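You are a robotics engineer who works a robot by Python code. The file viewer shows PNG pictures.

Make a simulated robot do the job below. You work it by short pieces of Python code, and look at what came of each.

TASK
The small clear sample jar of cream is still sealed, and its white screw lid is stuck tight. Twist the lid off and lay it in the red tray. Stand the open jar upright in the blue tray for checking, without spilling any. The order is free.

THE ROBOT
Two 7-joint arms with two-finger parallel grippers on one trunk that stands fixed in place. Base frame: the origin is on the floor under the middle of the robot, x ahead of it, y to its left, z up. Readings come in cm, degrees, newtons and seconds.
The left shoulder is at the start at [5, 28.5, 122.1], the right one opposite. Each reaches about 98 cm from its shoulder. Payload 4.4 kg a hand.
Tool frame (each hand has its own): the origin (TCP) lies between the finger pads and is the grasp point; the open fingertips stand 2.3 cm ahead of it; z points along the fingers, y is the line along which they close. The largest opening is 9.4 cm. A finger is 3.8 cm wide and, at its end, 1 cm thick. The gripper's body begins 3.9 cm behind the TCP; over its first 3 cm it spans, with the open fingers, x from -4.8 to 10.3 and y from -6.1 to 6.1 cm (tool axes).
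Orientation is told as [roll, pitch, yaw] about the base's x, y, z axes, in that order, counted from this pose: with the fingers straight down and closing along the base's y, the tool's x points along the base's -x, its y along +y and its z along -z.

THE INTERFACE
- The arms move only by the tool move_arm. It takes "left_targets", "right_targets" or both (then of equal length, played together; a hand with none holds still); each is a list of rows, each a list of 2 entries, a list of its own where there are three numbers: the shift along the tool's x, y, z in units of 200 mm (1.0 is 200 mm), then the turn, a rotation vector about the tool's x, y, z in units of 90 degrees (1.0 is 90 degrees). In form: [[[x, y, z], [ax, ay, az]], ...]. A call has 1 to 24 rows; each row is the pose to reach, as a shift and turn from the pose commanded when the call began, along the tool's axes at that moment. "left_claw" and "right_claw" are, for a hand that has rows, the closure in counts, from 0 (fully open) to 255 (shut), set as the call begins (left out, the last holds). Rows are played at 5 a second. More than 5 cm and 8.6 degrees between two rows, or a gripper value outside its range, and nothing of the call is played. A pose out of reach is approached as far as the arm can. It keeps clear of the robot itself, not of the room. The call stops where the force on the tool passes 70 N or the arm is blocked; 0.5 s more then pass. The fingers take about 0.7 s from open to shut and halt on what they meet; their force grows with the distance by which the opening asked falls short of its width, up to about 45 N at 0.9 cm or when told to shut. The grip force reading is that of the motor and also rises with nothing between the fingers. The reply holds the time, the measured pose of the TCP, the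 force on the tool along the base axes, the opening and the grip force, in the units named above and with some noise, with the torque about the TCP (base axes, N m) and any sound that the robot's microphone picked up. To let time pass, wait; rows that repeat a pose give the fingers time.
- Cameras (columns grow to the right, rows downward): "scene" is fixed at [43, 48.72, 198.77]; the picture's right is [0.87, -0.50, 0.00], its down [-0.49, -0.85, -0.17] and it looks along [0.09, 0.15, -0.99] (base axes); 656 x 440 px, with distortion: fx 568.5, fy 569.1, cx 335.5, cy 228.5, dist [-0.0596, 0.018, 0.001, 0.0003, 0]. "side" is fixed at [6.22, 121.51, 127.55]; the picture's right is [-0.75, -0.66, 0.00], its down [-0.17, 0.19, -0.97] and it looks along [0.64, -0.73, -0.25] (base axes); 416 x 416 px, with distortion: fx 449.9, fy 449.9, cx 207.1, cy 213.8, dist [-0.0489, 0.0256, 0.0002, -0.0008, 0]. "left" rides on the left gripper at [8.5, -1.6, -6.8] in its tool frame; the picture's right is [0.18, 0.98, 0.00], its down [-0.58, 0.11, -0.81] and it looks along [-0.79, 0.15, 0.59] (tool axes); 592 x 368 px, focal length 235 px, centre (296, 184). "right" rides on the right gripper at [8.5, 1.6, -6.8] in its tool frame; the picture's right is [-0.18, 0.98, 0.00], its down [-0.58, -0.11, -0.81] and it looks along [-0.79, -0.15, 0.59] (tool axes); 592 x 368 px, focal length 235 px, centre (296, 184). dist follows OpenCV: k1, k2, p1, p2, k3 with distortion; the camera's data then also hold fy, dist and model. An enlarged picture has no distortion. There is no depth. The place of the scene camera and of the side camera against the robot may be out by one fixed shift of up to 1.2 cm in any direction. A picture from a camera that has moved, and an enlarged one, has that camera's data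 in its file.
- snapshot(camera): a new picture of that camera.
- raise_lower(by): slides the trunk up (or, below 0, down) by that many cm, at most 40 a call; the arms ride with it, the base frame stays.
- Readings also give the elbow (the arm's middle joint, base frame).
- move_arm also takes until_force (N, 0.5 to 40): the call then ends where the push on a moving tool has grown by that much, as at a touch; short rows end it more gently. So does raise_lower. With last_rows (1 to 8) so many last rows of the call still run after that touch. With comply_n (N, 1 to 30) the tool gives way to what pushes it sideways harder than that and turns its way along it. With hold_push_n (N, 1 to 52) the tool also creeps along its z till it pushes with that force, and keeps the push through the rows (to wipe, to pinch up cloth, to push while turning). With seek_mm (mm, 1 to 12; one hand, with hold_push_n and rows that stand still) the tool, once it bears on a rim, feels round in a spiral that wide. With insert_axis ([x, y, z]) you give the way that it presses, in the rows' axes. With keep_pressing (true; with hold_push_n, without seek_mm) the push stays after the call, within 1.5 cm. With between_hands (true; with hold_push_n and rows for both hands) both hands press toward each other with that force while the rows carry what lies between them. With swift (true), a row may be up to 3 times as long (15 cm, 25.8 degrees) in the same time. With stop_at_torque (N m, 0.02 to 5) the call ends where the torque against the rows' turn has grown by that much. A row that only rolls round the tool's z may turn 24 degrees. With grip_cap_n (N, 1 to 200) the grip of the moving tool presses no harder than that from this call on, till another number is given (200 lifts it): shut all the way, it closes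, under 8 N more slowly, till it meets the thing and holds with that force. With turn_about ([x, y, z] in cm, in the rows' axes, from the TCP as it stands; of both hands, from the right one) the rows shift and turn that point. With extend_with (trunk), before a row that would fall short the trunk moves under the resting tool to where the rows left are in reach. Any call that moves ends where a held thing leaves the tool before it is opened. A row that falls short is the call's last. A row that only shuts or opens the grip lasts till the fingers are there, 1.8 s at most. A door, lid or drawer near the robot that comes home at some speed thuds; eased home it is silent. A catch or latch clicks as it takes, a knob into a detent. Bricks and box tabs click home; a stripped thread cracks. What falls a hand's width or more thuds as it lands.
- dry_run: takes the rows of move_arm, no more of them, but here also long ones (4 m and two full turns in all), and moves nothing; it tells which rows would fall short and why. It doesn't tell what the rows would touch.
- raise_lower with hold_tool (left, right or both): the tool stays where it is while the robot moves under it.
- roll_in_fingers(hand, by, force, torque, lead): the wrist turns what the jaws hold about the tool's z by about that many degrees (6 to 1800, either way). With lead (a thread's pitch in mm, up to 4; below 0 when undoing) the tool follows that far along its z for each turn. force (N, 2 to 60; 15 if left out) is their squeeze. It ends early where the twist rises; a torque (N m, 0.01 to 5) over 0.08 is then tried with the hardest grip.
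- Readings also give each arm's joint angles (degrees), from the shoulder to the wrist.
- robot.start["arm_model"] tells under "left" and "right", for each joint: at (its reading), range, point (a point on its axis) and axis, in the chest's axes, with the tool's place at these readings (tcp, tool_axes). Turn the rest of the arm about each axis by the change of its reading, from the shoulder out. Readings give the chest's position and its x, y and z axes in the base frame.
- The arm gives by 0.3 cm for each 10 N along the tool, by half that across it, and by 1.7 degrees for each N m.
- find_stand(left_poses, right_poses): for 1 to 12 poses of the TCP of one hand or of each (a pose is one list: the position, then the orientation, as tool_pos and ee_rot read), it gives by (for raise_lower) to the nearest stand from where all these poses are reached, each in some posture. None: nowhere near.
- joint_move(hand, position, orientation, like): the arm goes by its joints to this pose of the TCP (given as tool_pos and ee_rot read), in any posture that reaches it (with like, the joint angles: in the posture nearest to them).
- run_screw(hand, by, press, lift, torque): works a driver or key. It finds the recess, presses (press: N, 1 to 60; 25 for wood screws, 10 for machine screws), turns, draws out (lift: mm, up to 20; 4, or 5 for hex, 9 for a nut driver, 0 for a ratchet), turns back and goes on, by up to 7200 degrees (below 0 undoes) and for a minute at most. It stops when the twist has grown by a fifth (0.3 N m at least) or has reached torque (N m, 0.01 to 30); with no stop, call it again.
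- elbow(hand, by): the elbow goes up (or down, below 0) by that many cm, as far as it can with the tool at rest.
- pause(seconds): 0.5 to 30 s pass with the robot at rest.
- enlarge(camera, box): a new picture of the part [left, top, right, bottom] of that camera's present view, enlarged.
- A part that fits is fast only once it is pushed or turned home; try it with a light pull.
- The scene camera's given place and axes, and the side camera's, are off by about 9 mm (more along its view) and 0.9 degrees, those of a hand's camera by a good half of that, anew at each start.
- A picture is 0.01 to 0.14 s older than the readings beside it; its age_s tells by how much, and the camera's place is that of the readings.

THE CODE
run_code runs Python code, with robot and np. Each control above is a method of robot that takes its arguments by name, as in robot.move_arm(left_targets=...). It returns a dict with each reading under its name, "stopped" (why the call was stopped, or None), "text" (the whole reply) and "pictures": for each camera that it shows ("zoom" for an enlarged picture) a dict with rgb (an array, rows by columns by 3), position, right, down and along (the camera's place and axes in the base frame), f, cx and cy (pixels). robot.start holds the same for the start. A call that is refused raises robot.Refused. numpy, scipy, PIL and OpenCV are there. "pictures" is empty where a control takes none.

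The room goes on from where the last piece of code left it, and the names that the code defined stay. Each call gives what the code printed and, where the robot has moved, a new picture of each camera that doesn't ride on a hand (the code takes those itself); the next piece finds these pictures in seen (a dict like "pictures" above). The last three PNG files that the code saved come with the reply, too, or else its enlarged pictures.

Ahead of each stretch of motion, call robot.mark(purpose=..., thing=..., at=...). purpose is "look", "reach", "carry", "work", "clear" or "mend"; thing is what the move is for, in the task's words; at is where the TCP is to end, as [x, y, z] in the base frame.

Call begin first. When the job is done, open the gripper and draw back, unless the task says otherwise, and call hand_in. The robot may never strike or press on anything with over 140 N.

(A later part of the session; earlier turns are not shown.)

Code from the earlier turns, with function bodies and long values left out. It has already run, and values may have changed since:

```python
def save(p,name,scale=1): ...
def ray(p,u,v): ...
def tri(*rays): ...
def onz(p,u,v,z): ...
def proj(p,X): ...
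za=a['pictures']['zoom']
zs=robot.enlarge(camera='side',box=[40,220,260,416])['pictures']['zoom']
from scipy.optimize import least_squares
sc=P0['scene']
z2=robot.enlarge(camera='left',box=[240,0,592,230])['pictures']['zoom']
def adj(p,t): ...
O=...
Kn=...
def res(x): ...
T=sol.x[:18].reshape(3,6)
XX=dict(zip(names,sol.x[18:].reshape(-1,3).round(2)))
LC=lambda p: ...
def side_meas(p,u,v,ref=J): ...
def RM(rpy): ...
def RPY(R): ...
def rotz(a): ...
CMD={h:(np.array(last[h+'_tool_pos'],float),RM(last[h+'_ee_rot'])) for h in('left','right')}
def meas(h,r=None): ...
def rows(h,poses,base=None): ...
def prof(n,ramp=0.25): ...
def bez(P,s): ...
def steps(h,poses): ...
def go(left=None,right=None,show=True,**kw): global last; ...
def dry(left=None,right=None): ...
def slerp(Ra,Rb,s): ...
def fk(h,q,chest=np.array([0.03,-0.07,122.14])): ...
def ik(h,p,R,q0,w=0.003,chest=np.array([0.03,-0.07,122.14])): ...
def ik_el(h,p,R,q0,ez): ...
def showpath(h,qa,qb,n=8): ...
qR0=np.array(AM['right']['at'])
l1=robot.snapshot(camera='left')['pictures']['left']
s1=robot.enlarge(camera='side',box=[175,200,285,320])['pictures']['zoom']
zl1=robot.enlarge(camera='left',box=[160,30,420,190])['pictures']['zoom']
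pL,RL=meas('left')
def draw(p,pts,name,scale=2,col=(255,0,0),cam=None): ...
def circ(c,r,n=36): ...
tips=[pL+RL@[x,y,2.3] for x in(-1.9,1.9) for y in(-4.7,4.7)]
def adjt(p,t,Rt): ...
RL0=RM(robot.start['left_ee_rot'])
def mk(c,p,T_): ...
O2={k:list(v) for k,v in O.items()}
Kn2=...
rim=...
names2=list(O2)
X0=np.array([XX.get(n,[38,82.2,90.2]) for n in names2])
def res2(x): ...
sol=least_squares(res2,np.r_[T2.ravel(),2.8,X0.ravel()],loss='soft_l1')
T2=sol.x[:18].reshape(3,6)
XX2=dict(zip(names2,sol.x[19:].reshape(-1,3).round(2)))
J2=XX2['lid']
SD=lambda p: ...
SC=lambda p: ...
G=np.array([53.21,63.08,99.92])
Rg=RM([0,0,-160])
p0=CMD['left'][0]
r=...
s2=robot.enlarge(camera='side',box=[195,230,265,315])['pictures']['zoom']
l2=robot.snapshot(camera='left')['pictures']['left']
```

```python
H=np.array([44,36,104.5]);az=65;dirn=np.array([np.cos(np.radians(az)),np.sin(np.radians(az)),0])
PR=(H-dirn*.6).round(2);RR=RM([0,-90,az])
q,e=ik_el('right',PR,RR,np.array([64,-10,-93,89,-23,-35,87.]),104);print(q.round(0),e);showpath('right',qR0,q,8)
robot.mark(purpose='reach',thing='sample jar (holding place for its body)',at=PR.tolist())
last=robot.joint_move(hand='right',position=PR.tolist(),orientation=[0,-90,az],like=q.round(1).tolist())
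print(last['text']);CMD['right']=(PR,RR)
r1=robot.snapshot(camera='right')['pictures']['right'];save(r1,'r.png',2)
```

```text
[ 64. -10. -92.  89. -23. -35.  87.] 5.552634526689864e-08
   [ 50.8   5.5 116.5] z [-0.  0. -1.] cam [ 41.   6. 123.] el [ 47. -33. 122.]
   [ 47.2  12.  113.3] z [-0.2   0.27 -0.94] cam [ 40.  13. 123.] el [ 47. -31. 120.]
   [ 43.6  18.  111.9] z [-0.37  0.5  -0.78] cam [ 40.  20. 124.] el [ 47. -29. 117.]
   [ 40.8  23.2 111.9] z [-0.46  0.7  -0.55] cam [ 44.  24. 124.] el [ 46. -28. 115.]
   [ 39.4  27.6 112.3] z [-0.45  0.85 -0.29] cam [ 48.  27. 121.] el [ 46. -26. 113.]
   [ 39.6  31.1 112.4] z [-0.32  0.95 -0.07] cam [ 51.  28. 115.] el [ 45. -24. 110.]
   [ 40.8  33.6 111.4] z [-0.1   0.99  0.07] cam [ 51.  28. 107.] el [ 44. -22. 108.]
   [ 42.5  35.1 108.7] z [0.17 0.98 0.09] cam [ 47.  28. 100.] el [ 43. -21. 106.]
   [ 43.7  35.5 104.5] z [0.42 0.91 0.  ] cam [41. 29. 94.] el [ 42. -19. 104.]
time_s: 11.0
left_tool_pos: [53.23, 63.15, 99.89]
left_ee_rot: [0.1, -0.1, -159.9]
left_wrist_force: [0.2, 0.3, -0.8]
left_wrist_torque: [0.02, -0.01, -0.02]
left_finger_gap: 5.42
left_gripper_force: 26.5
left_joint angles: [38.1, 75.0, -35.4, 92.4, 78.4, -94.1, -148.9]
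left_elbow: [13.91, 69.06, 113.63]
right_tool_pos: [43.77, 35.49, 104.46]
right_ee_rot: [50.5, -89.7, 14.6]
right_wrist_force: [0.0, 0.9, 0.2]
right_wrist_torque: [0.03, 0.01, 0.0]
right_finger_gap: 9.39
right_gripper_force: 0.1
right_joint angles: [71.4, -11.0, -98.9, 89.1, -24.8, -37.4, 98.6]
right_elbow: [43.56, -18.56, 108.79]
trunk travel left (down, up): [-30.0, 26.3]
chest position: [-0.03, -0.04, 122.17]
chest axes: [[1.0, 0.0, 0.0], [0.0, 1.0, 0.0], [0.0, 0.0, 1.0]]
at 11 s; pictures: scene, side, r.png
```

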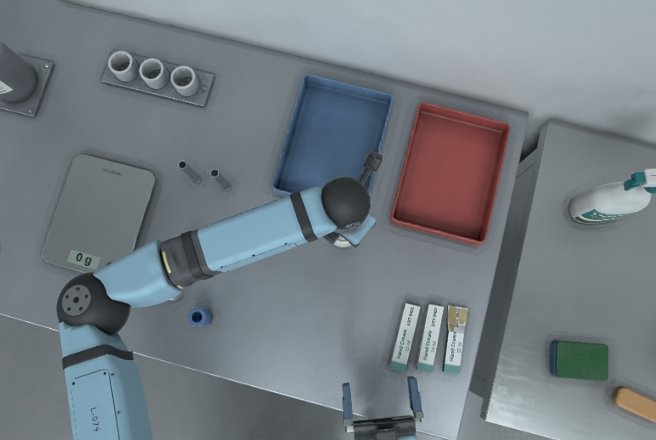

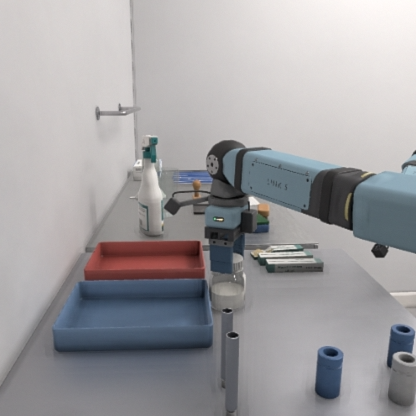

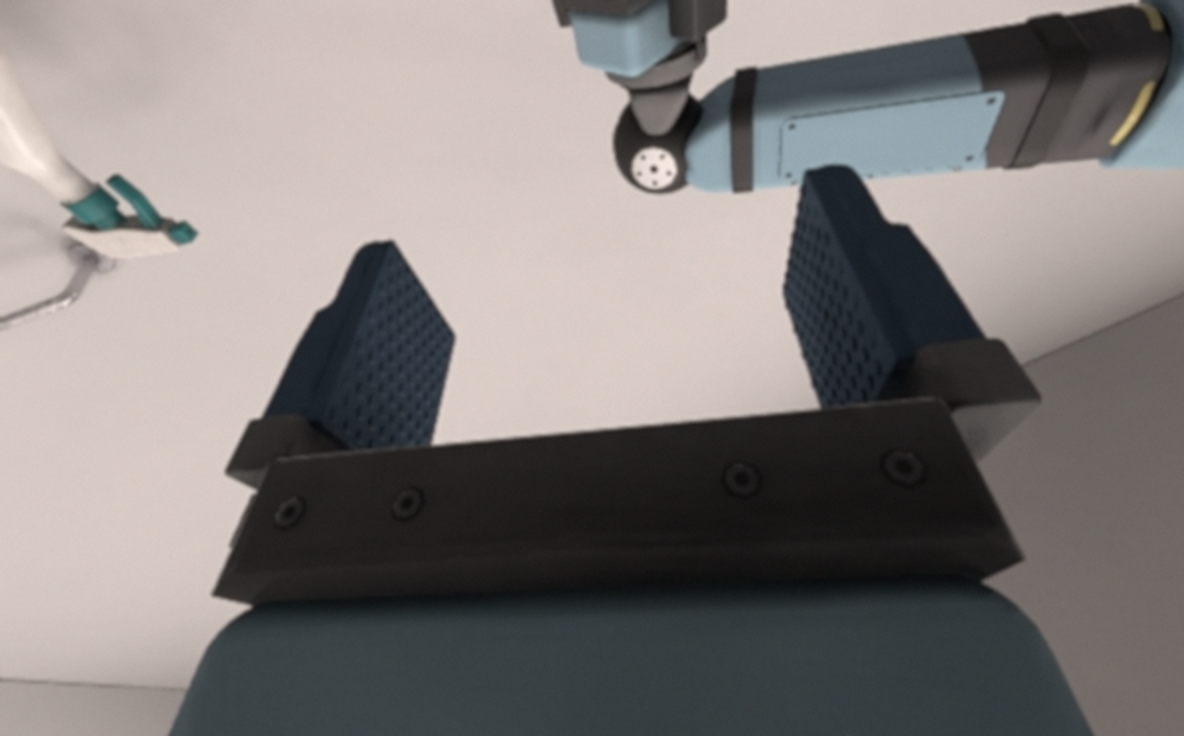

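```python
HL=H+[0,0,7.1];pre=HL+dirn*6.5
s_=prof(14,.3);p0=CMD['left'][0]
pp=bez([p0,p0+[-.6,-.6,7],pre+dirn*12+[0,0,1],pre],s_)
C=[(p,RM([0,0,-160-42*x])) for p,x in zip(pp,s_**1.3)]
print(steps('left',C),pp[:4].round(1))
d=dry(left=C+[(HL,RM([0,0,-210]))]+[(HL,RM([0,0,-210+k*40])) for k in range(1,9)])
if 'every row' in d['text']:
    robot.mark(purpose='carry',thing='sample jar, to the right hand',at=HL.tolist())
    r=go(left=C)
    r2=robot.snapshot(camera='right')['pictures']['right'];save(r2,'r.png',2)
    l3=robot.snapshot(camera='left')['pictures']['left'];save(l3,'l.png',2)
```

```text
[2.5  4.52] [[ 53.2  63.  100.4]
 [ 53.1  62.7 101.7]
 [ 52.8  61.9 103.5]
 [ 52.6  60.5 105.4]]
every row is in reach
time_s: 13.4
left_tool_pos: [49.77, 49.89, 110.98]
left_ee_rot: [0.0, 0.1, 174.1]
left_wrist_force: [0.8, 1.2, 0.0]
left_wrist_torque: [-0.03, -0.01, 0.06]
left_finger_gap: 1.4
left_gripper_force: 0.2
left_joint angles: [51.3, 73.1, -36.9, 110.8, 85.2, -108.2, -154.1]
left_elbow: [16.8, 68.2, 114.94]
right_tool_pos: [43.76, 35.47, 104.38]
right_ee_rot: [12.7, -89.8, 52.6]
right_wrist_force: [-0.4, 0.5, 0.7]
right_wrist_torque: [0.03, -0.01, 0.01]
right_finger_gap: 9.39
right_gripper_force: 0.1
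right_joint angles: [71.4, -11.0, -98.8, 89.1, -24.8, -37.4, 98.4]
right_elbow: [43.56, -18.56, 108.79]
left joints allow a turn about the tool's z of: [10.0, -320.0]
trunk travel left (down, up): [-29.8, 26.6]
chest position: [-0.11, 0.17, 122.08]
chest axes: [[1.0, -0.0001, -0.0001], [0.0001, 1.0, -0.0012], [0.0001, 0.0012, 1.0]]
stopped in row 11 (left hand): the held thing left the tool; the commanded pose is now the measured one
at 14 s; pictures: scene, side, r.png, l.png
```

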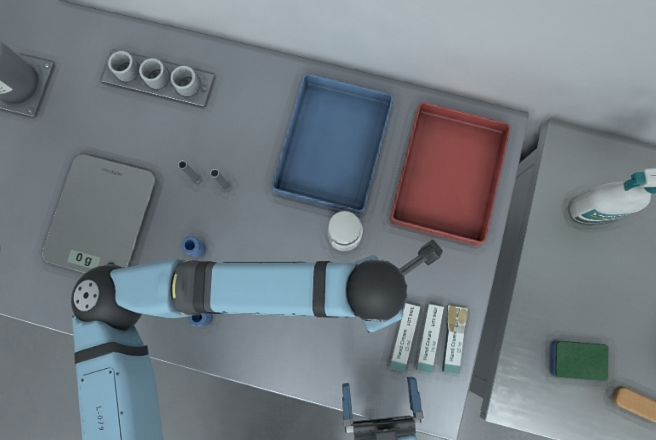

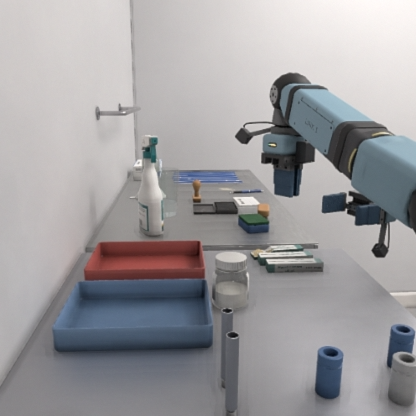

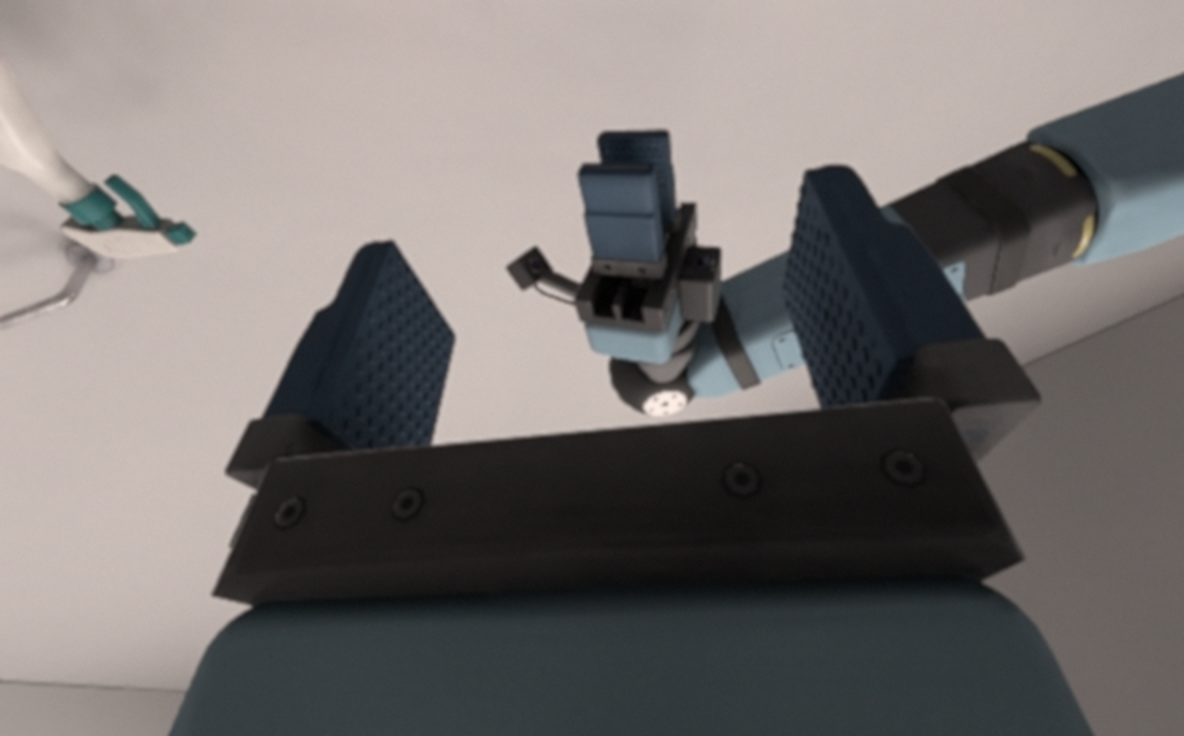

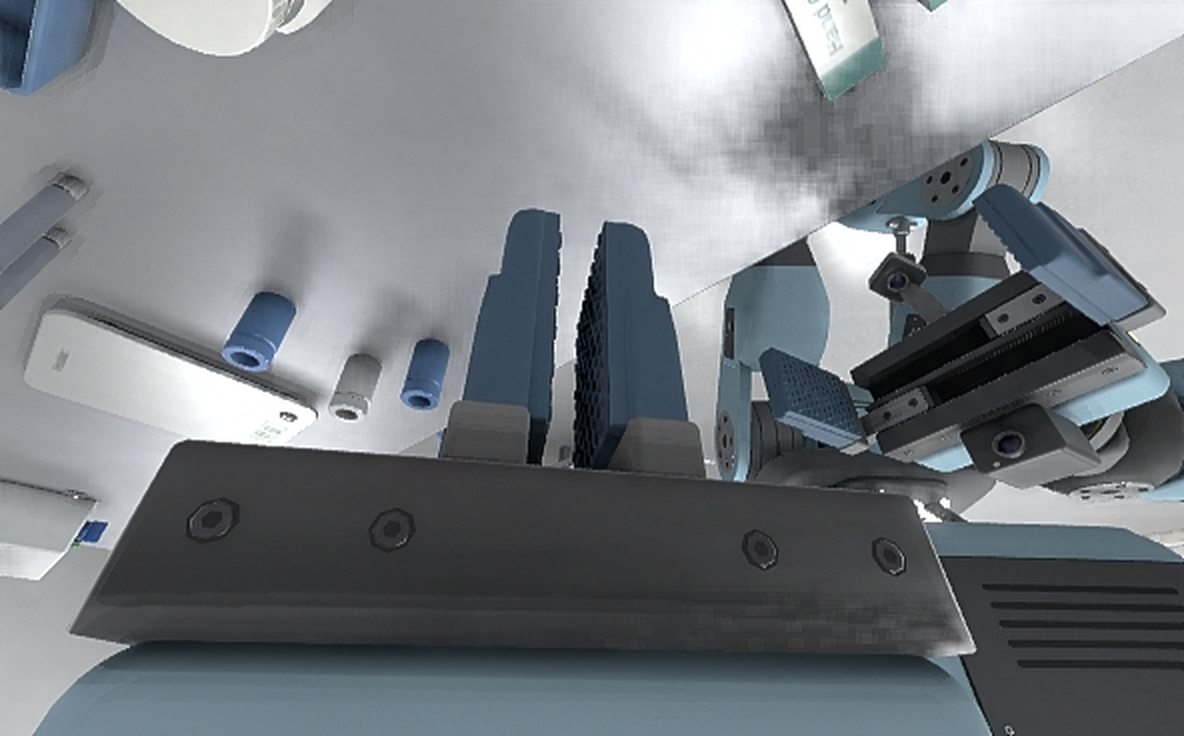

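```python
s3=robot.enlarge(camera='side',box=[195,240,270,315])['pictures']['zoom'];save(s3,'s.png',2)
c3=robot.enlarge(camera='scene',box=[305,195,385,265])['pictures']['zoom'];save(c3,'c.png',1.5)
r3=robot.enlarge(camera='right',box=[260,50,380,150])['pictures']['zoom'];save(r3,'r.png',2)
print({k:v for k,v in r.items() if k not in('pictures','text')})
```

```text
{'stopped': 'stopped in row 11 (left hand): the held thing left the tool; the commanded pose is now the measured one', 'time_s': 13.4, 'left_tool_pos': [49.77, 49.89, 110.98], 'left_ee_rot': [0.0, 0.1, 174.1], 'left_wrist_force': [0.8, 1.2, 0.0], 'left_wrist_torque': [-0.03, -0.01, 0.06], 'left_finger_gap': 1.4, 'left_gripper_force': 0.2, 'left_joint angles': [51.3, 73.1, -36.9, 110.8, 85.2, -108.2, -154.1], 'left_elbow': [16.8, 68.2, 114.94], 'right_tool_pos': [43.76, 35.47, 104.38], 'right_ee_rot': [12.7, -89.8, 52.6], 'right_wrist_force': [-0.4, 0.5, 0.7], 'right_wrist_torque': [0.03, -0.01, 0.01], 'right_finger_gap': 9.39, 'right_gripper_force': 0.1, 'right_joint angles': [71.4, -11.0, -98.8, 89.1, -24.8, -37.4, 98.4], 'right_elbow': [43.56, -18.56, 108.79], "left joints allow a turn about the tool's z of": [10.0, -320.0], 'trunk travel left (down, up)': [-29.8, 26.6], 'chest position': [-0.11, 0.17, 122.08], 'chest axes': [[1.0, -0.0001, -0.0001], [0.0001, 1.0, -0.0012], [0.0001, 0.0012, 1.0]], 'stopped in row 11 (left hand)': 'the held thing left the tool; the commanded pose is now the measured one'}
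at 14 s; pictures: s.png, c.png, r.png
```

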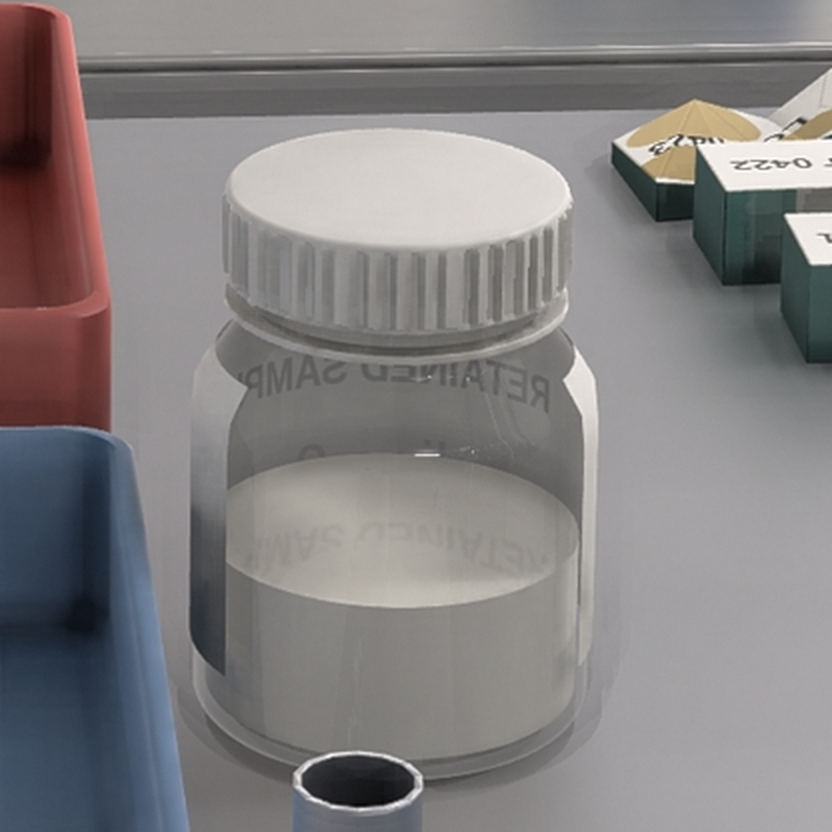

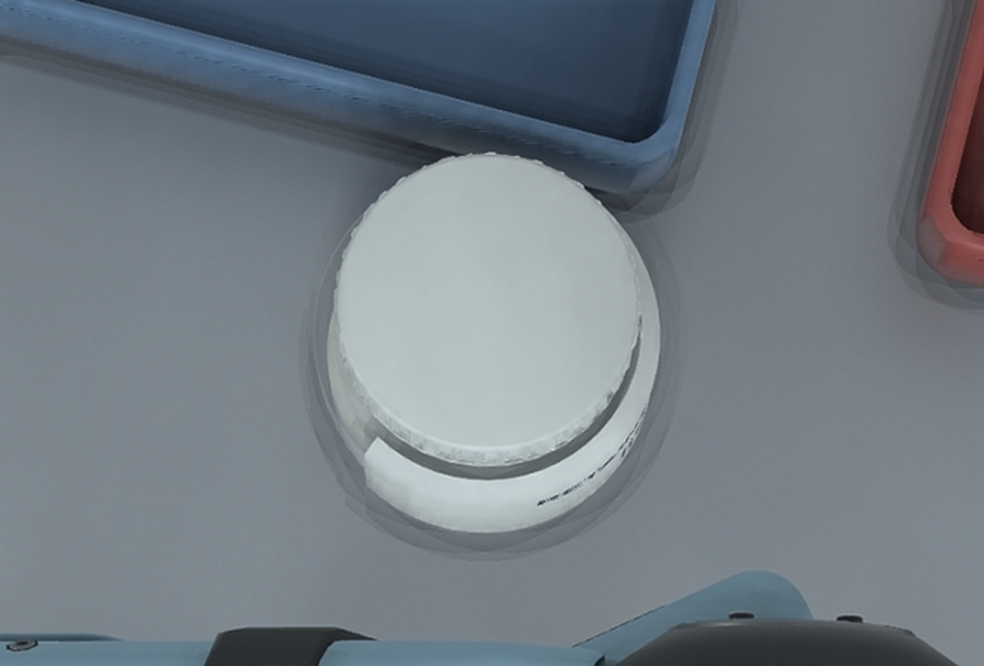

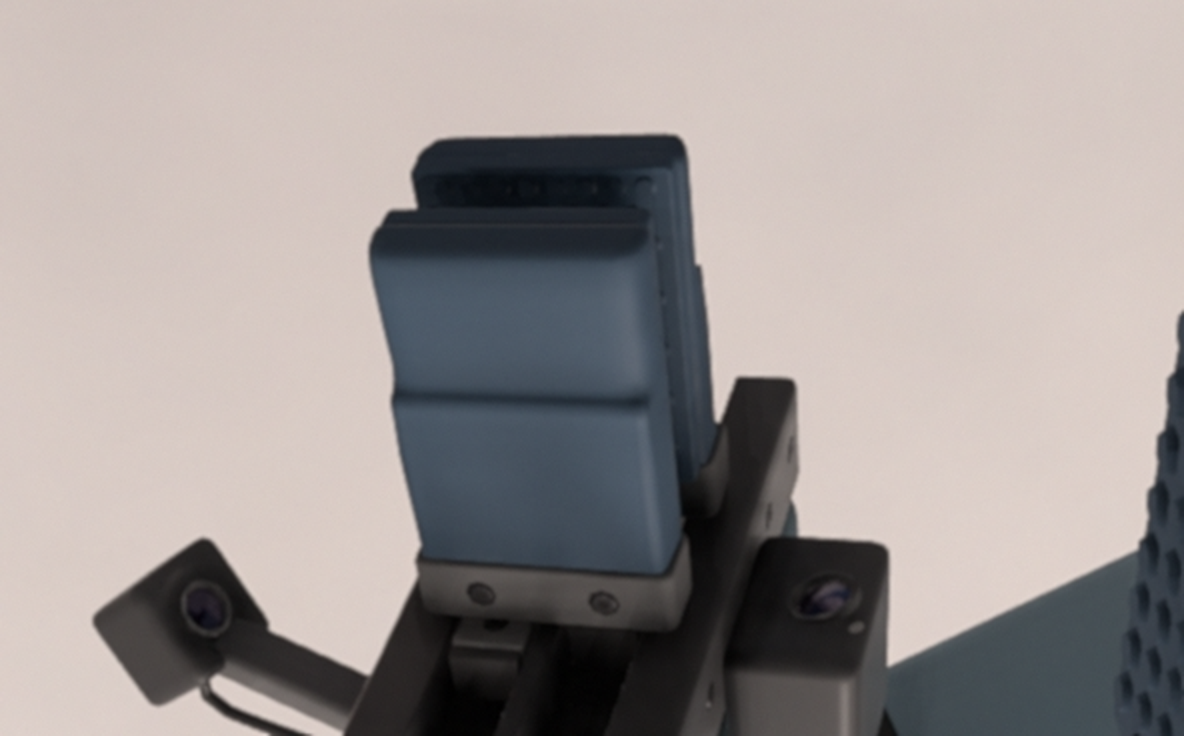

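```python
o1=onz(SC(za),295,210,99.05);n1=onz(SC(c3),488.5/1.5,302/1.5,99.05)
o2=onz(SD(s1),398/2,400/2,99.05);n2=onz(SD(s3),398/2,187/2,99.05)
print(o1,n1,n1-o1,o2,n2,n2-o2)
G2=G+(n1-o1);print(G2)
Rg=RM([0,0,-165])
p0=CMD['left'][0];s_=prof(13,.3)
pp=bez([p0,[G2[0]-.5,G2[1]-2,111],G2+[0,0,10],G2+[0,0,7],G2],s_)
A=[(p,RM([0,0,-185.9+20.9*min(1,x*1.4)])) for p,x in zip(pp,s_)]
print(steps('left',A));print(pp.round(1));d=dry(left=A)
```

```text
[53.22 63.1  99.05] [53.04 62.34 99.05] [-0.18 -0.76  0.  ] [53.17 63.15 99.05] [53.03 62.37 99.05] [-0.14 -0.78  0.  ]
[53.03 62.32 99.92]
[2.08 2.87]
[[ 49.9  50.3 111. ]
 [ 50.2  51.4 111. ]
 [ 50.6  53.1 110.9]
 [ 51.1  55.1 110.8]
 [ 51.7  57.1 110.6]
 [ 52.2  59.1 110.1]
 [ 52.6  60.8 109.1]
 [ 52.9  61.8 107.4]
 [ 53.   62.2 105.3]
 [ 53.   62.3 103.3]
 [ 53.   62.3 101.5]
 [ 53.   62.3 100.3]
 [ 53.   62.3  99.9]]
every row is in reach
at 14 s; pictures: scene, side
```

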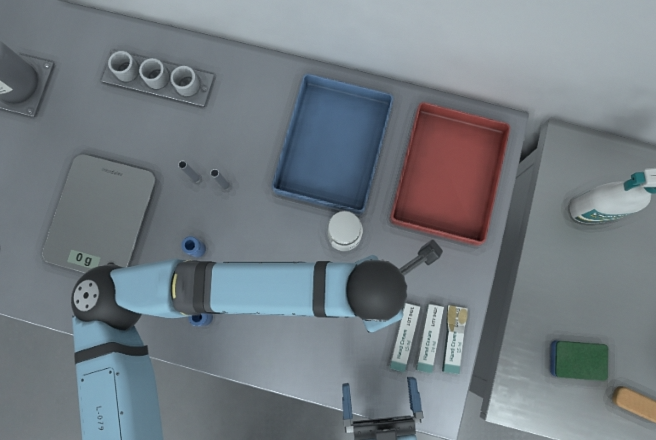

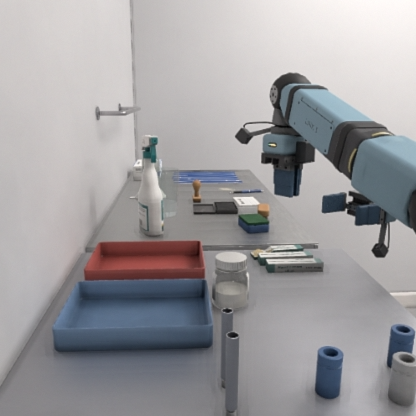

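```python
robot.mark(purpose='mend',thing='white screw lid of the sample jar, gripped anew after it slipped',at=G2.tolist())
r=go(left=A,left_claw=40,grip_cap_n=200,show=False)
print(r['stopped'],r['left_tool_pos'],r['left_wrist_force'],r['left_finger_gap'])
if not r['stopped']:
    r=go(left=[(G2,Rg)],left_claw=255,show=False)
    print(r['stopped'],r['left_tool_pos'],r['left_mean force'],r['left_finger_gap'],r['left_gripper_force'])
    l4=robot.snapshot(camera='left')['pictures']['left'];save(l4,'l0.png',2)
    robot.mark(purpose='carry',thing='sample jar, to the right hand',at=HL.tolist())
    r=go(left=[(G2+[0,0,z],Rg) for z in(.2,.6,1.0,1.2,1.2,1.2)])
    l5=robot.snapshot(camera='left')['pictures']['left'];save(l5,'l.png',2)
    s4=robot.enlarge(camera='side',box=[195,230,265,315])['pictures']['zoom'];save(s4,'s.png',2)
```

```text
None [53.14, 62.23, 99.91] [0.4, -0.4, -0.1] 7.93
None [53.19, 62.3, 99.95] [-0.05, 0.3, 0.04] 5.41 45.5
time_s: 19.4
left_tool_pos: [53.1, 62.23, 101.23]
left_ee_rot: [0.1, -0.1, -164.8]
left_wrist_force: [0.2, -0.3, -1.0]
left_mean force: [0.22, 0.12, -0.69]
left_wrist_torque: [-0.03, 0.02, -0.03]
left_finger_gap: 5.41
left_gripper_force: 45.3
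left_joint angles: [41.7, 76.0, -38.5, 93.7, 79.9, -94.6, -152.4]
left_elbow: [13.95, 68.89, 114.35]
right_tool_pos: [43.71, 35.49, 104.49]
right_ee_rot: [24.1, -89.8, 41.2]
right_wrist_force: [0.0, 0.0, -0.4]
right_mean force: [0.18, -0.13, 0.32]
right_wrist_torque: [0.02, -0.02, -0.01]
right_finger_gap: 9.39
right_gripper_force: 0.0
right_joint angles: [71.4, -11.0, -98.8, 89.1, -24.7, -37.4, 98.4]
right_elbow: [43.56, -18.56, 108.79]
left joints allow a turn about the tool's z of: [20.0, -320.0]
trunk travel left (down, up): [-29.8, 26.6]
chest position: [0.07, -0.06, 122.15]
chest axes: [[1.0, 0.0, -0.0001], [0.0, 1.0, -0.0001], [0.0001, 0.0001, 1.0]]
at 19 s; pictures: scene, side, l0.png, l.png, s.png
```

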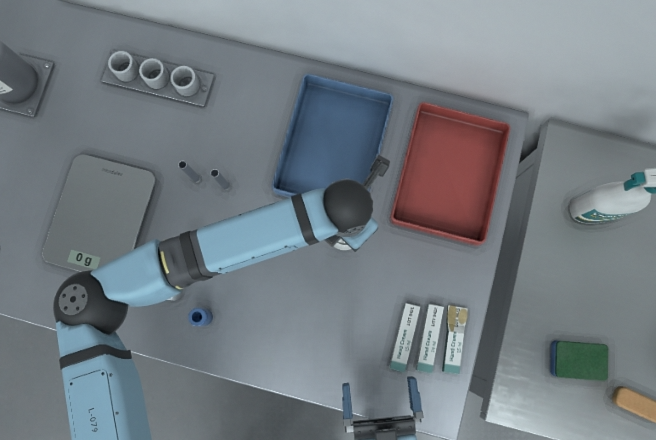

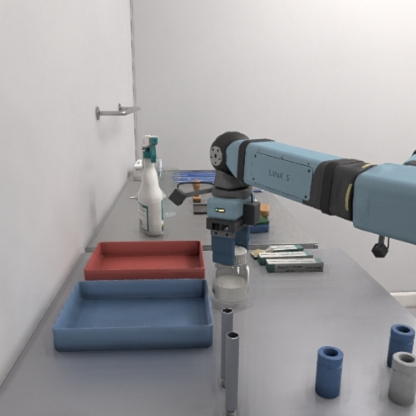

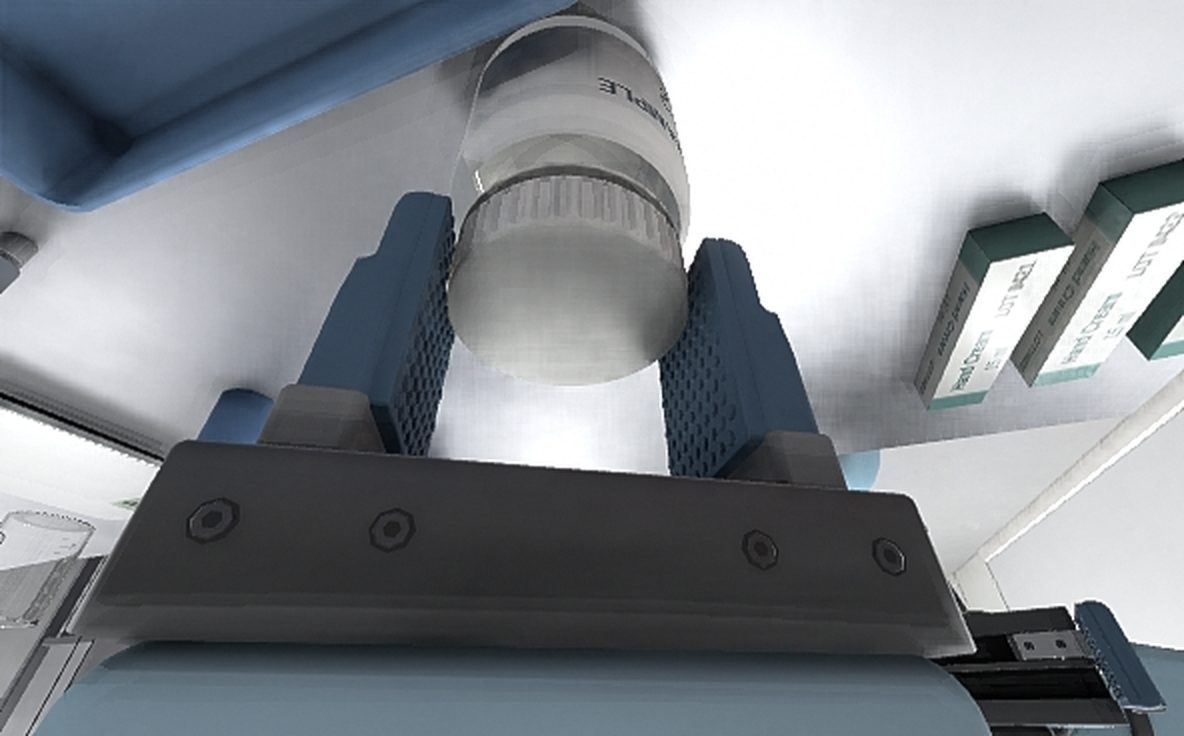

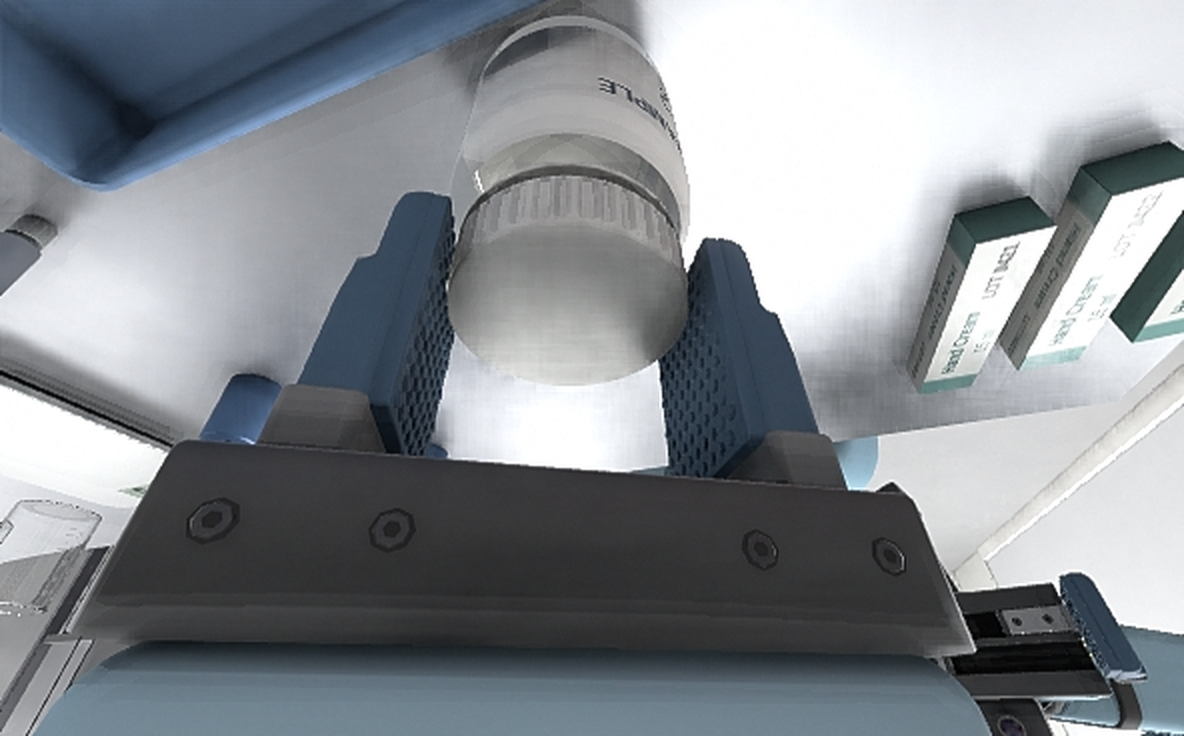

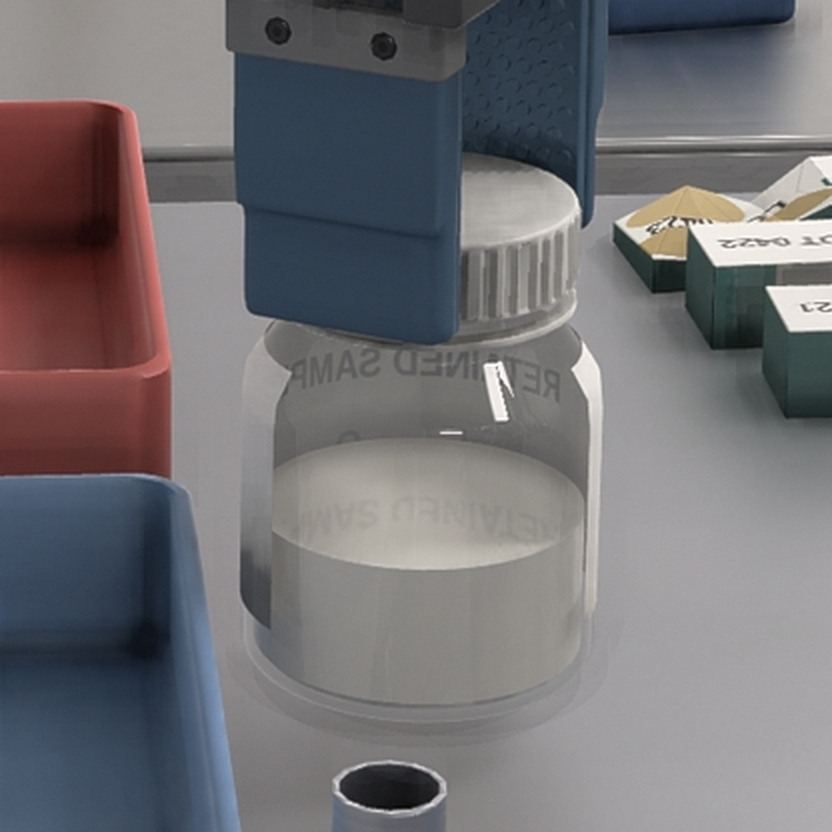

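```python
s_=prof(15,.3);p0=CMD['left'][0]
pp=bez([p0,p0+[-1,-3,4],pre+dirn*7,pre],s_)
C=[(p,RM([0,0,-165-38*x])) for p,x in zip(pp,s_**1.2)]
print(steps('left',C))
robot.mark(purpose='carry',thing='sample jar, to the right hand',at=HL.tolist())
r=go(left=C)
r2=robot.snapshot(camera='right')['pictures']['right'];save(r2,'r.png',2)
l3=robot.snapshot(camera='left')['pictures']['left'];save(l3,'l.png',2)
s5=robot.enlarge(camera='side',box=[270,140,400,270])['pictures']['zoom'];save(s5,'s.png',2)
```

```text
[2.07 3.67]
time_s: 22.7
left_tool_pos: [46.86, 41.98, 111.63]
left_ee_rot: [-0.2, 0.2, 157.4]
left_wrist_force: [-0.1, 0.7, -1.0]
left_wrist_torque: [0.03, 0.0, -0.02]
left_finger_gap: 5.41
left_gripper_force: 46.3
left_joint angles: [59.6, 70.8, -45.7, 120.4, 89.0, -108.0, -157.1]
left_elbow: [18.96, 67.88, 115.62]
right_tool_pos: [43.72, 35.48, 104.48]
right_ee_rot: [26.1, -89.8, 39.2]
right_wrist_force: [0.0, 0.6, 0.1]
right_wrist_torque: [-0.03, 0.03, 0.02]
right_finger_gap: 9.39
right_gripper_force: 0.1
right_joint angles: [71.4, -11.0, -98.8, 89.1, -24.7, -37.4, 98.4]
right_elbow: [43.56, -18.6, 108.55]
left joints allow a turn about the tool's z of: [10.0, -330.0]
trunk travel left (down, up): [-29.8, 26.6]
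chest position: [0.07, -0.06, 122.14]
chest axes: [[1.0, 0.0, -0.0001], [0.0, 1.0, -0.0001], [0.0001, 0.0001, 1.0]]
at 23 s; pictures: scene, side, r.png, l.png, s.png
```

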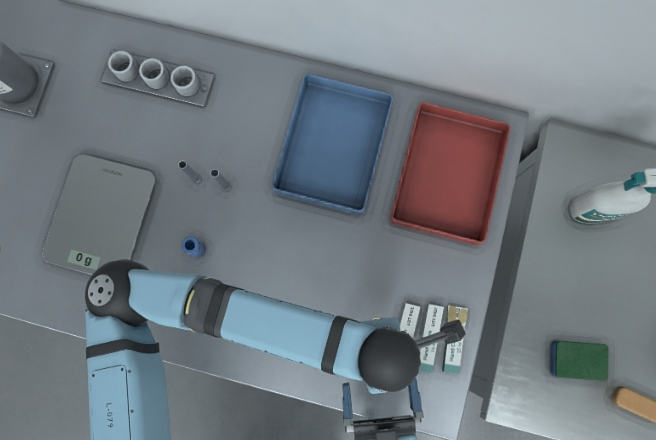

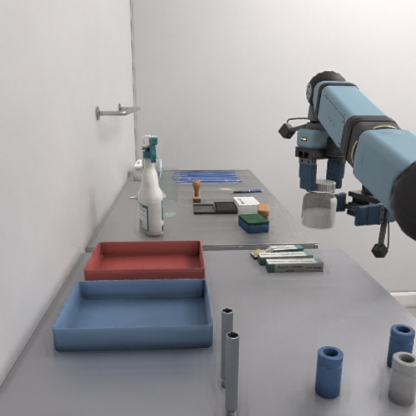

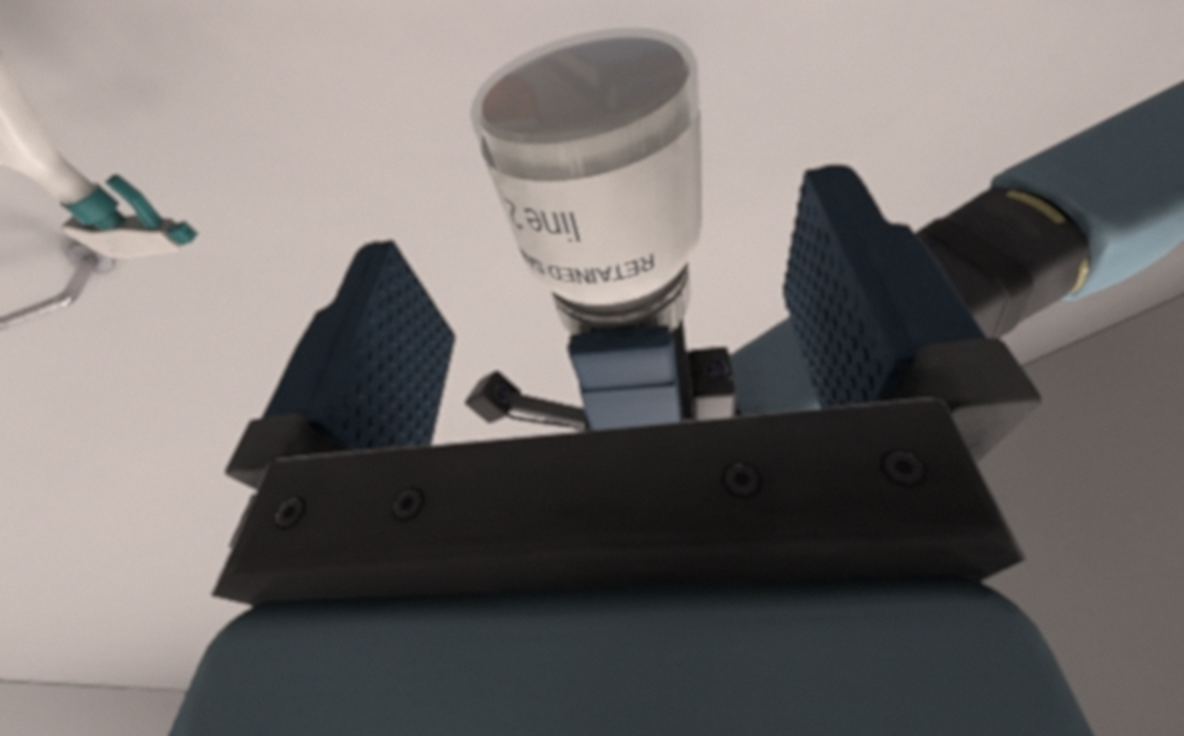

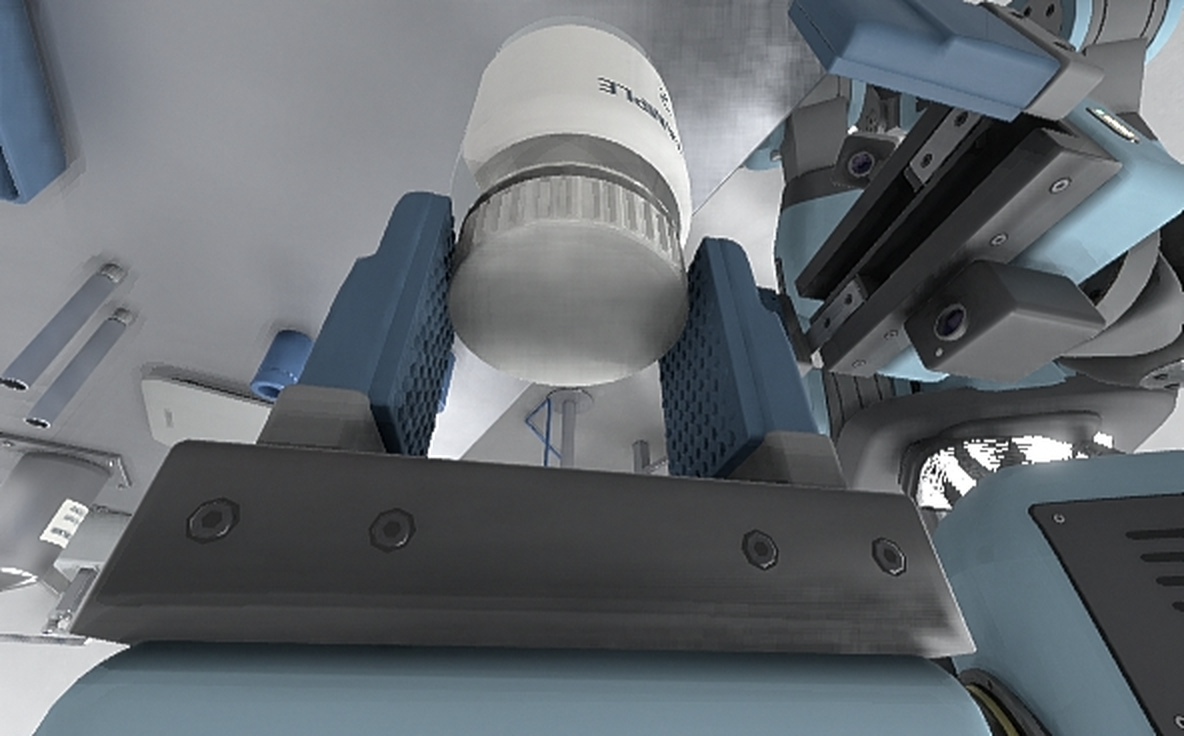

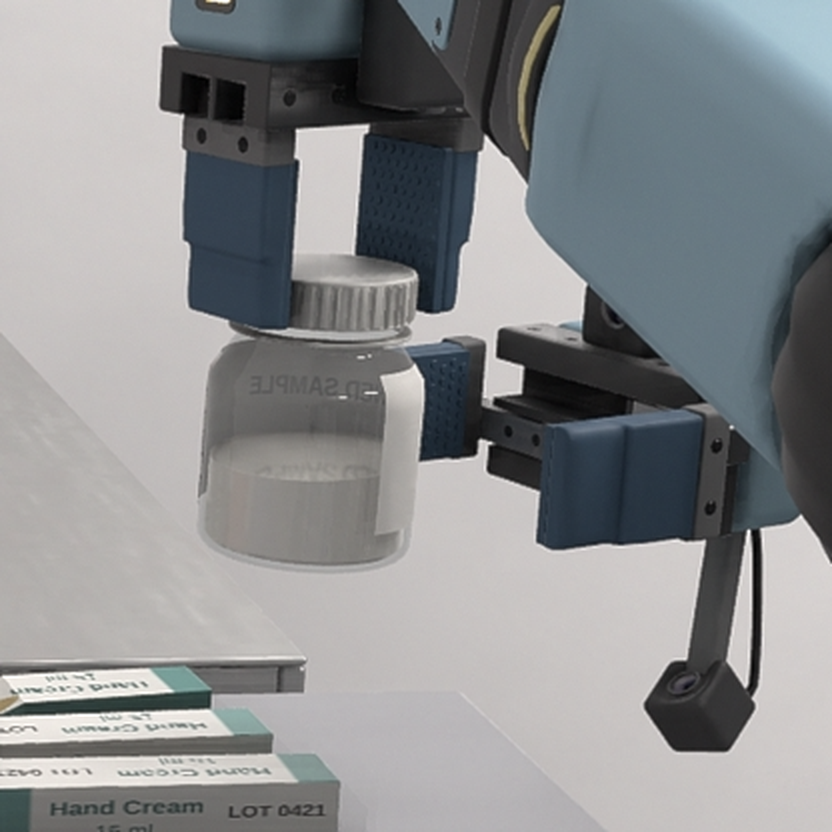

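```python
HL=np.array([44,36,111.75]);s_=prof(6,.4);p0=CMD['left'][0]
C=[(p0+(HL-p0)*x,RM([0,0,-203-10*x])) for x in s_]
robot.mark(purpose='carry',thing='sample jar, to the right hand',at=HL.tolist())
r=go(left=C,show=False);print(r['stopped'],r['left_tool_pos'],r['left_wrist_force'],r['right_wrist_force'],r['left_joint angles'])
if not r['stopped']:
    robot.mark(purpose='reach',thing='body of the sample jar',at=PR.tolist())
    r=go(right=[(PR,RR)],right_claw=255)
r2=robot.snapshot(camera='right')['pictures']['right'];save(r2,'r.png',2)
l3=robot.snapshot(camera='left')['pictures']['left'];save(l3,'l.png',2)
s5=robot.enlarge(camera='side',box=[300,150,400,250])['pictures']['zoom'];save(s5,'s.png',2)
```

```text
None [44.09, 36.03, 111.84] [0.4, 0.4, -2.3] [-0.2, -0.4, -0.3] [64.2, 67.2, -50.3, 127.0, 91.4, -108.3, -156.1]
time_s: 25.4
left_tool_pos: [44.1, 36.03, 111.87]
left_ee_rot: [-0.1, 0.0, 147.3]
left_wrist_force: [-1.2, -0.1, -1.5]
left_mean force: [-0.23, 0.34, -1.43]
left_wrist_torque: [0.03, 0.03, 0.01]
left_finger_gap: 5.41
left_gripper_force: 44.8
left_joint angles: [64.3, 67.1, -50.3, 127.0, 91.5, -108.4, -156.0]
left_elbow: [21.41, 66.55, 115.44]
right_tool_pos: [43.76, 35.48, 104.47]
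right_ee_rot: [9.0, -89.8, 56.4]
right_wrist_force: [-1.2, 0.4, 0.3]
right_mean force: [0.3, -0.15, 0.06]
right_wrist_torque: [-0.05, -0.02, -0.02]
right_finger_gap: 6.43
right_gripper_force: 45.4
right_joint angles: [71.5, -11.0, -98.8, 89.1, -24.6, -37.3, 98.3]
right_elbow: [43.45, -18.49, 108.68]
right joints allow a turn about the tool's z of: [100.0, -310.0]
trunk travel left (down, up): [-29.8, 26.6]
chest position: [-0.01, 0.07, 122.01]
chest axes: [[1.0, 0.0, -0.0001], [0.0, 1.0, -0.0001], [0.0001, 0.0001, 1.0]]
at 25 s; pictures: scene, side, r.png, l.png, s.png
```

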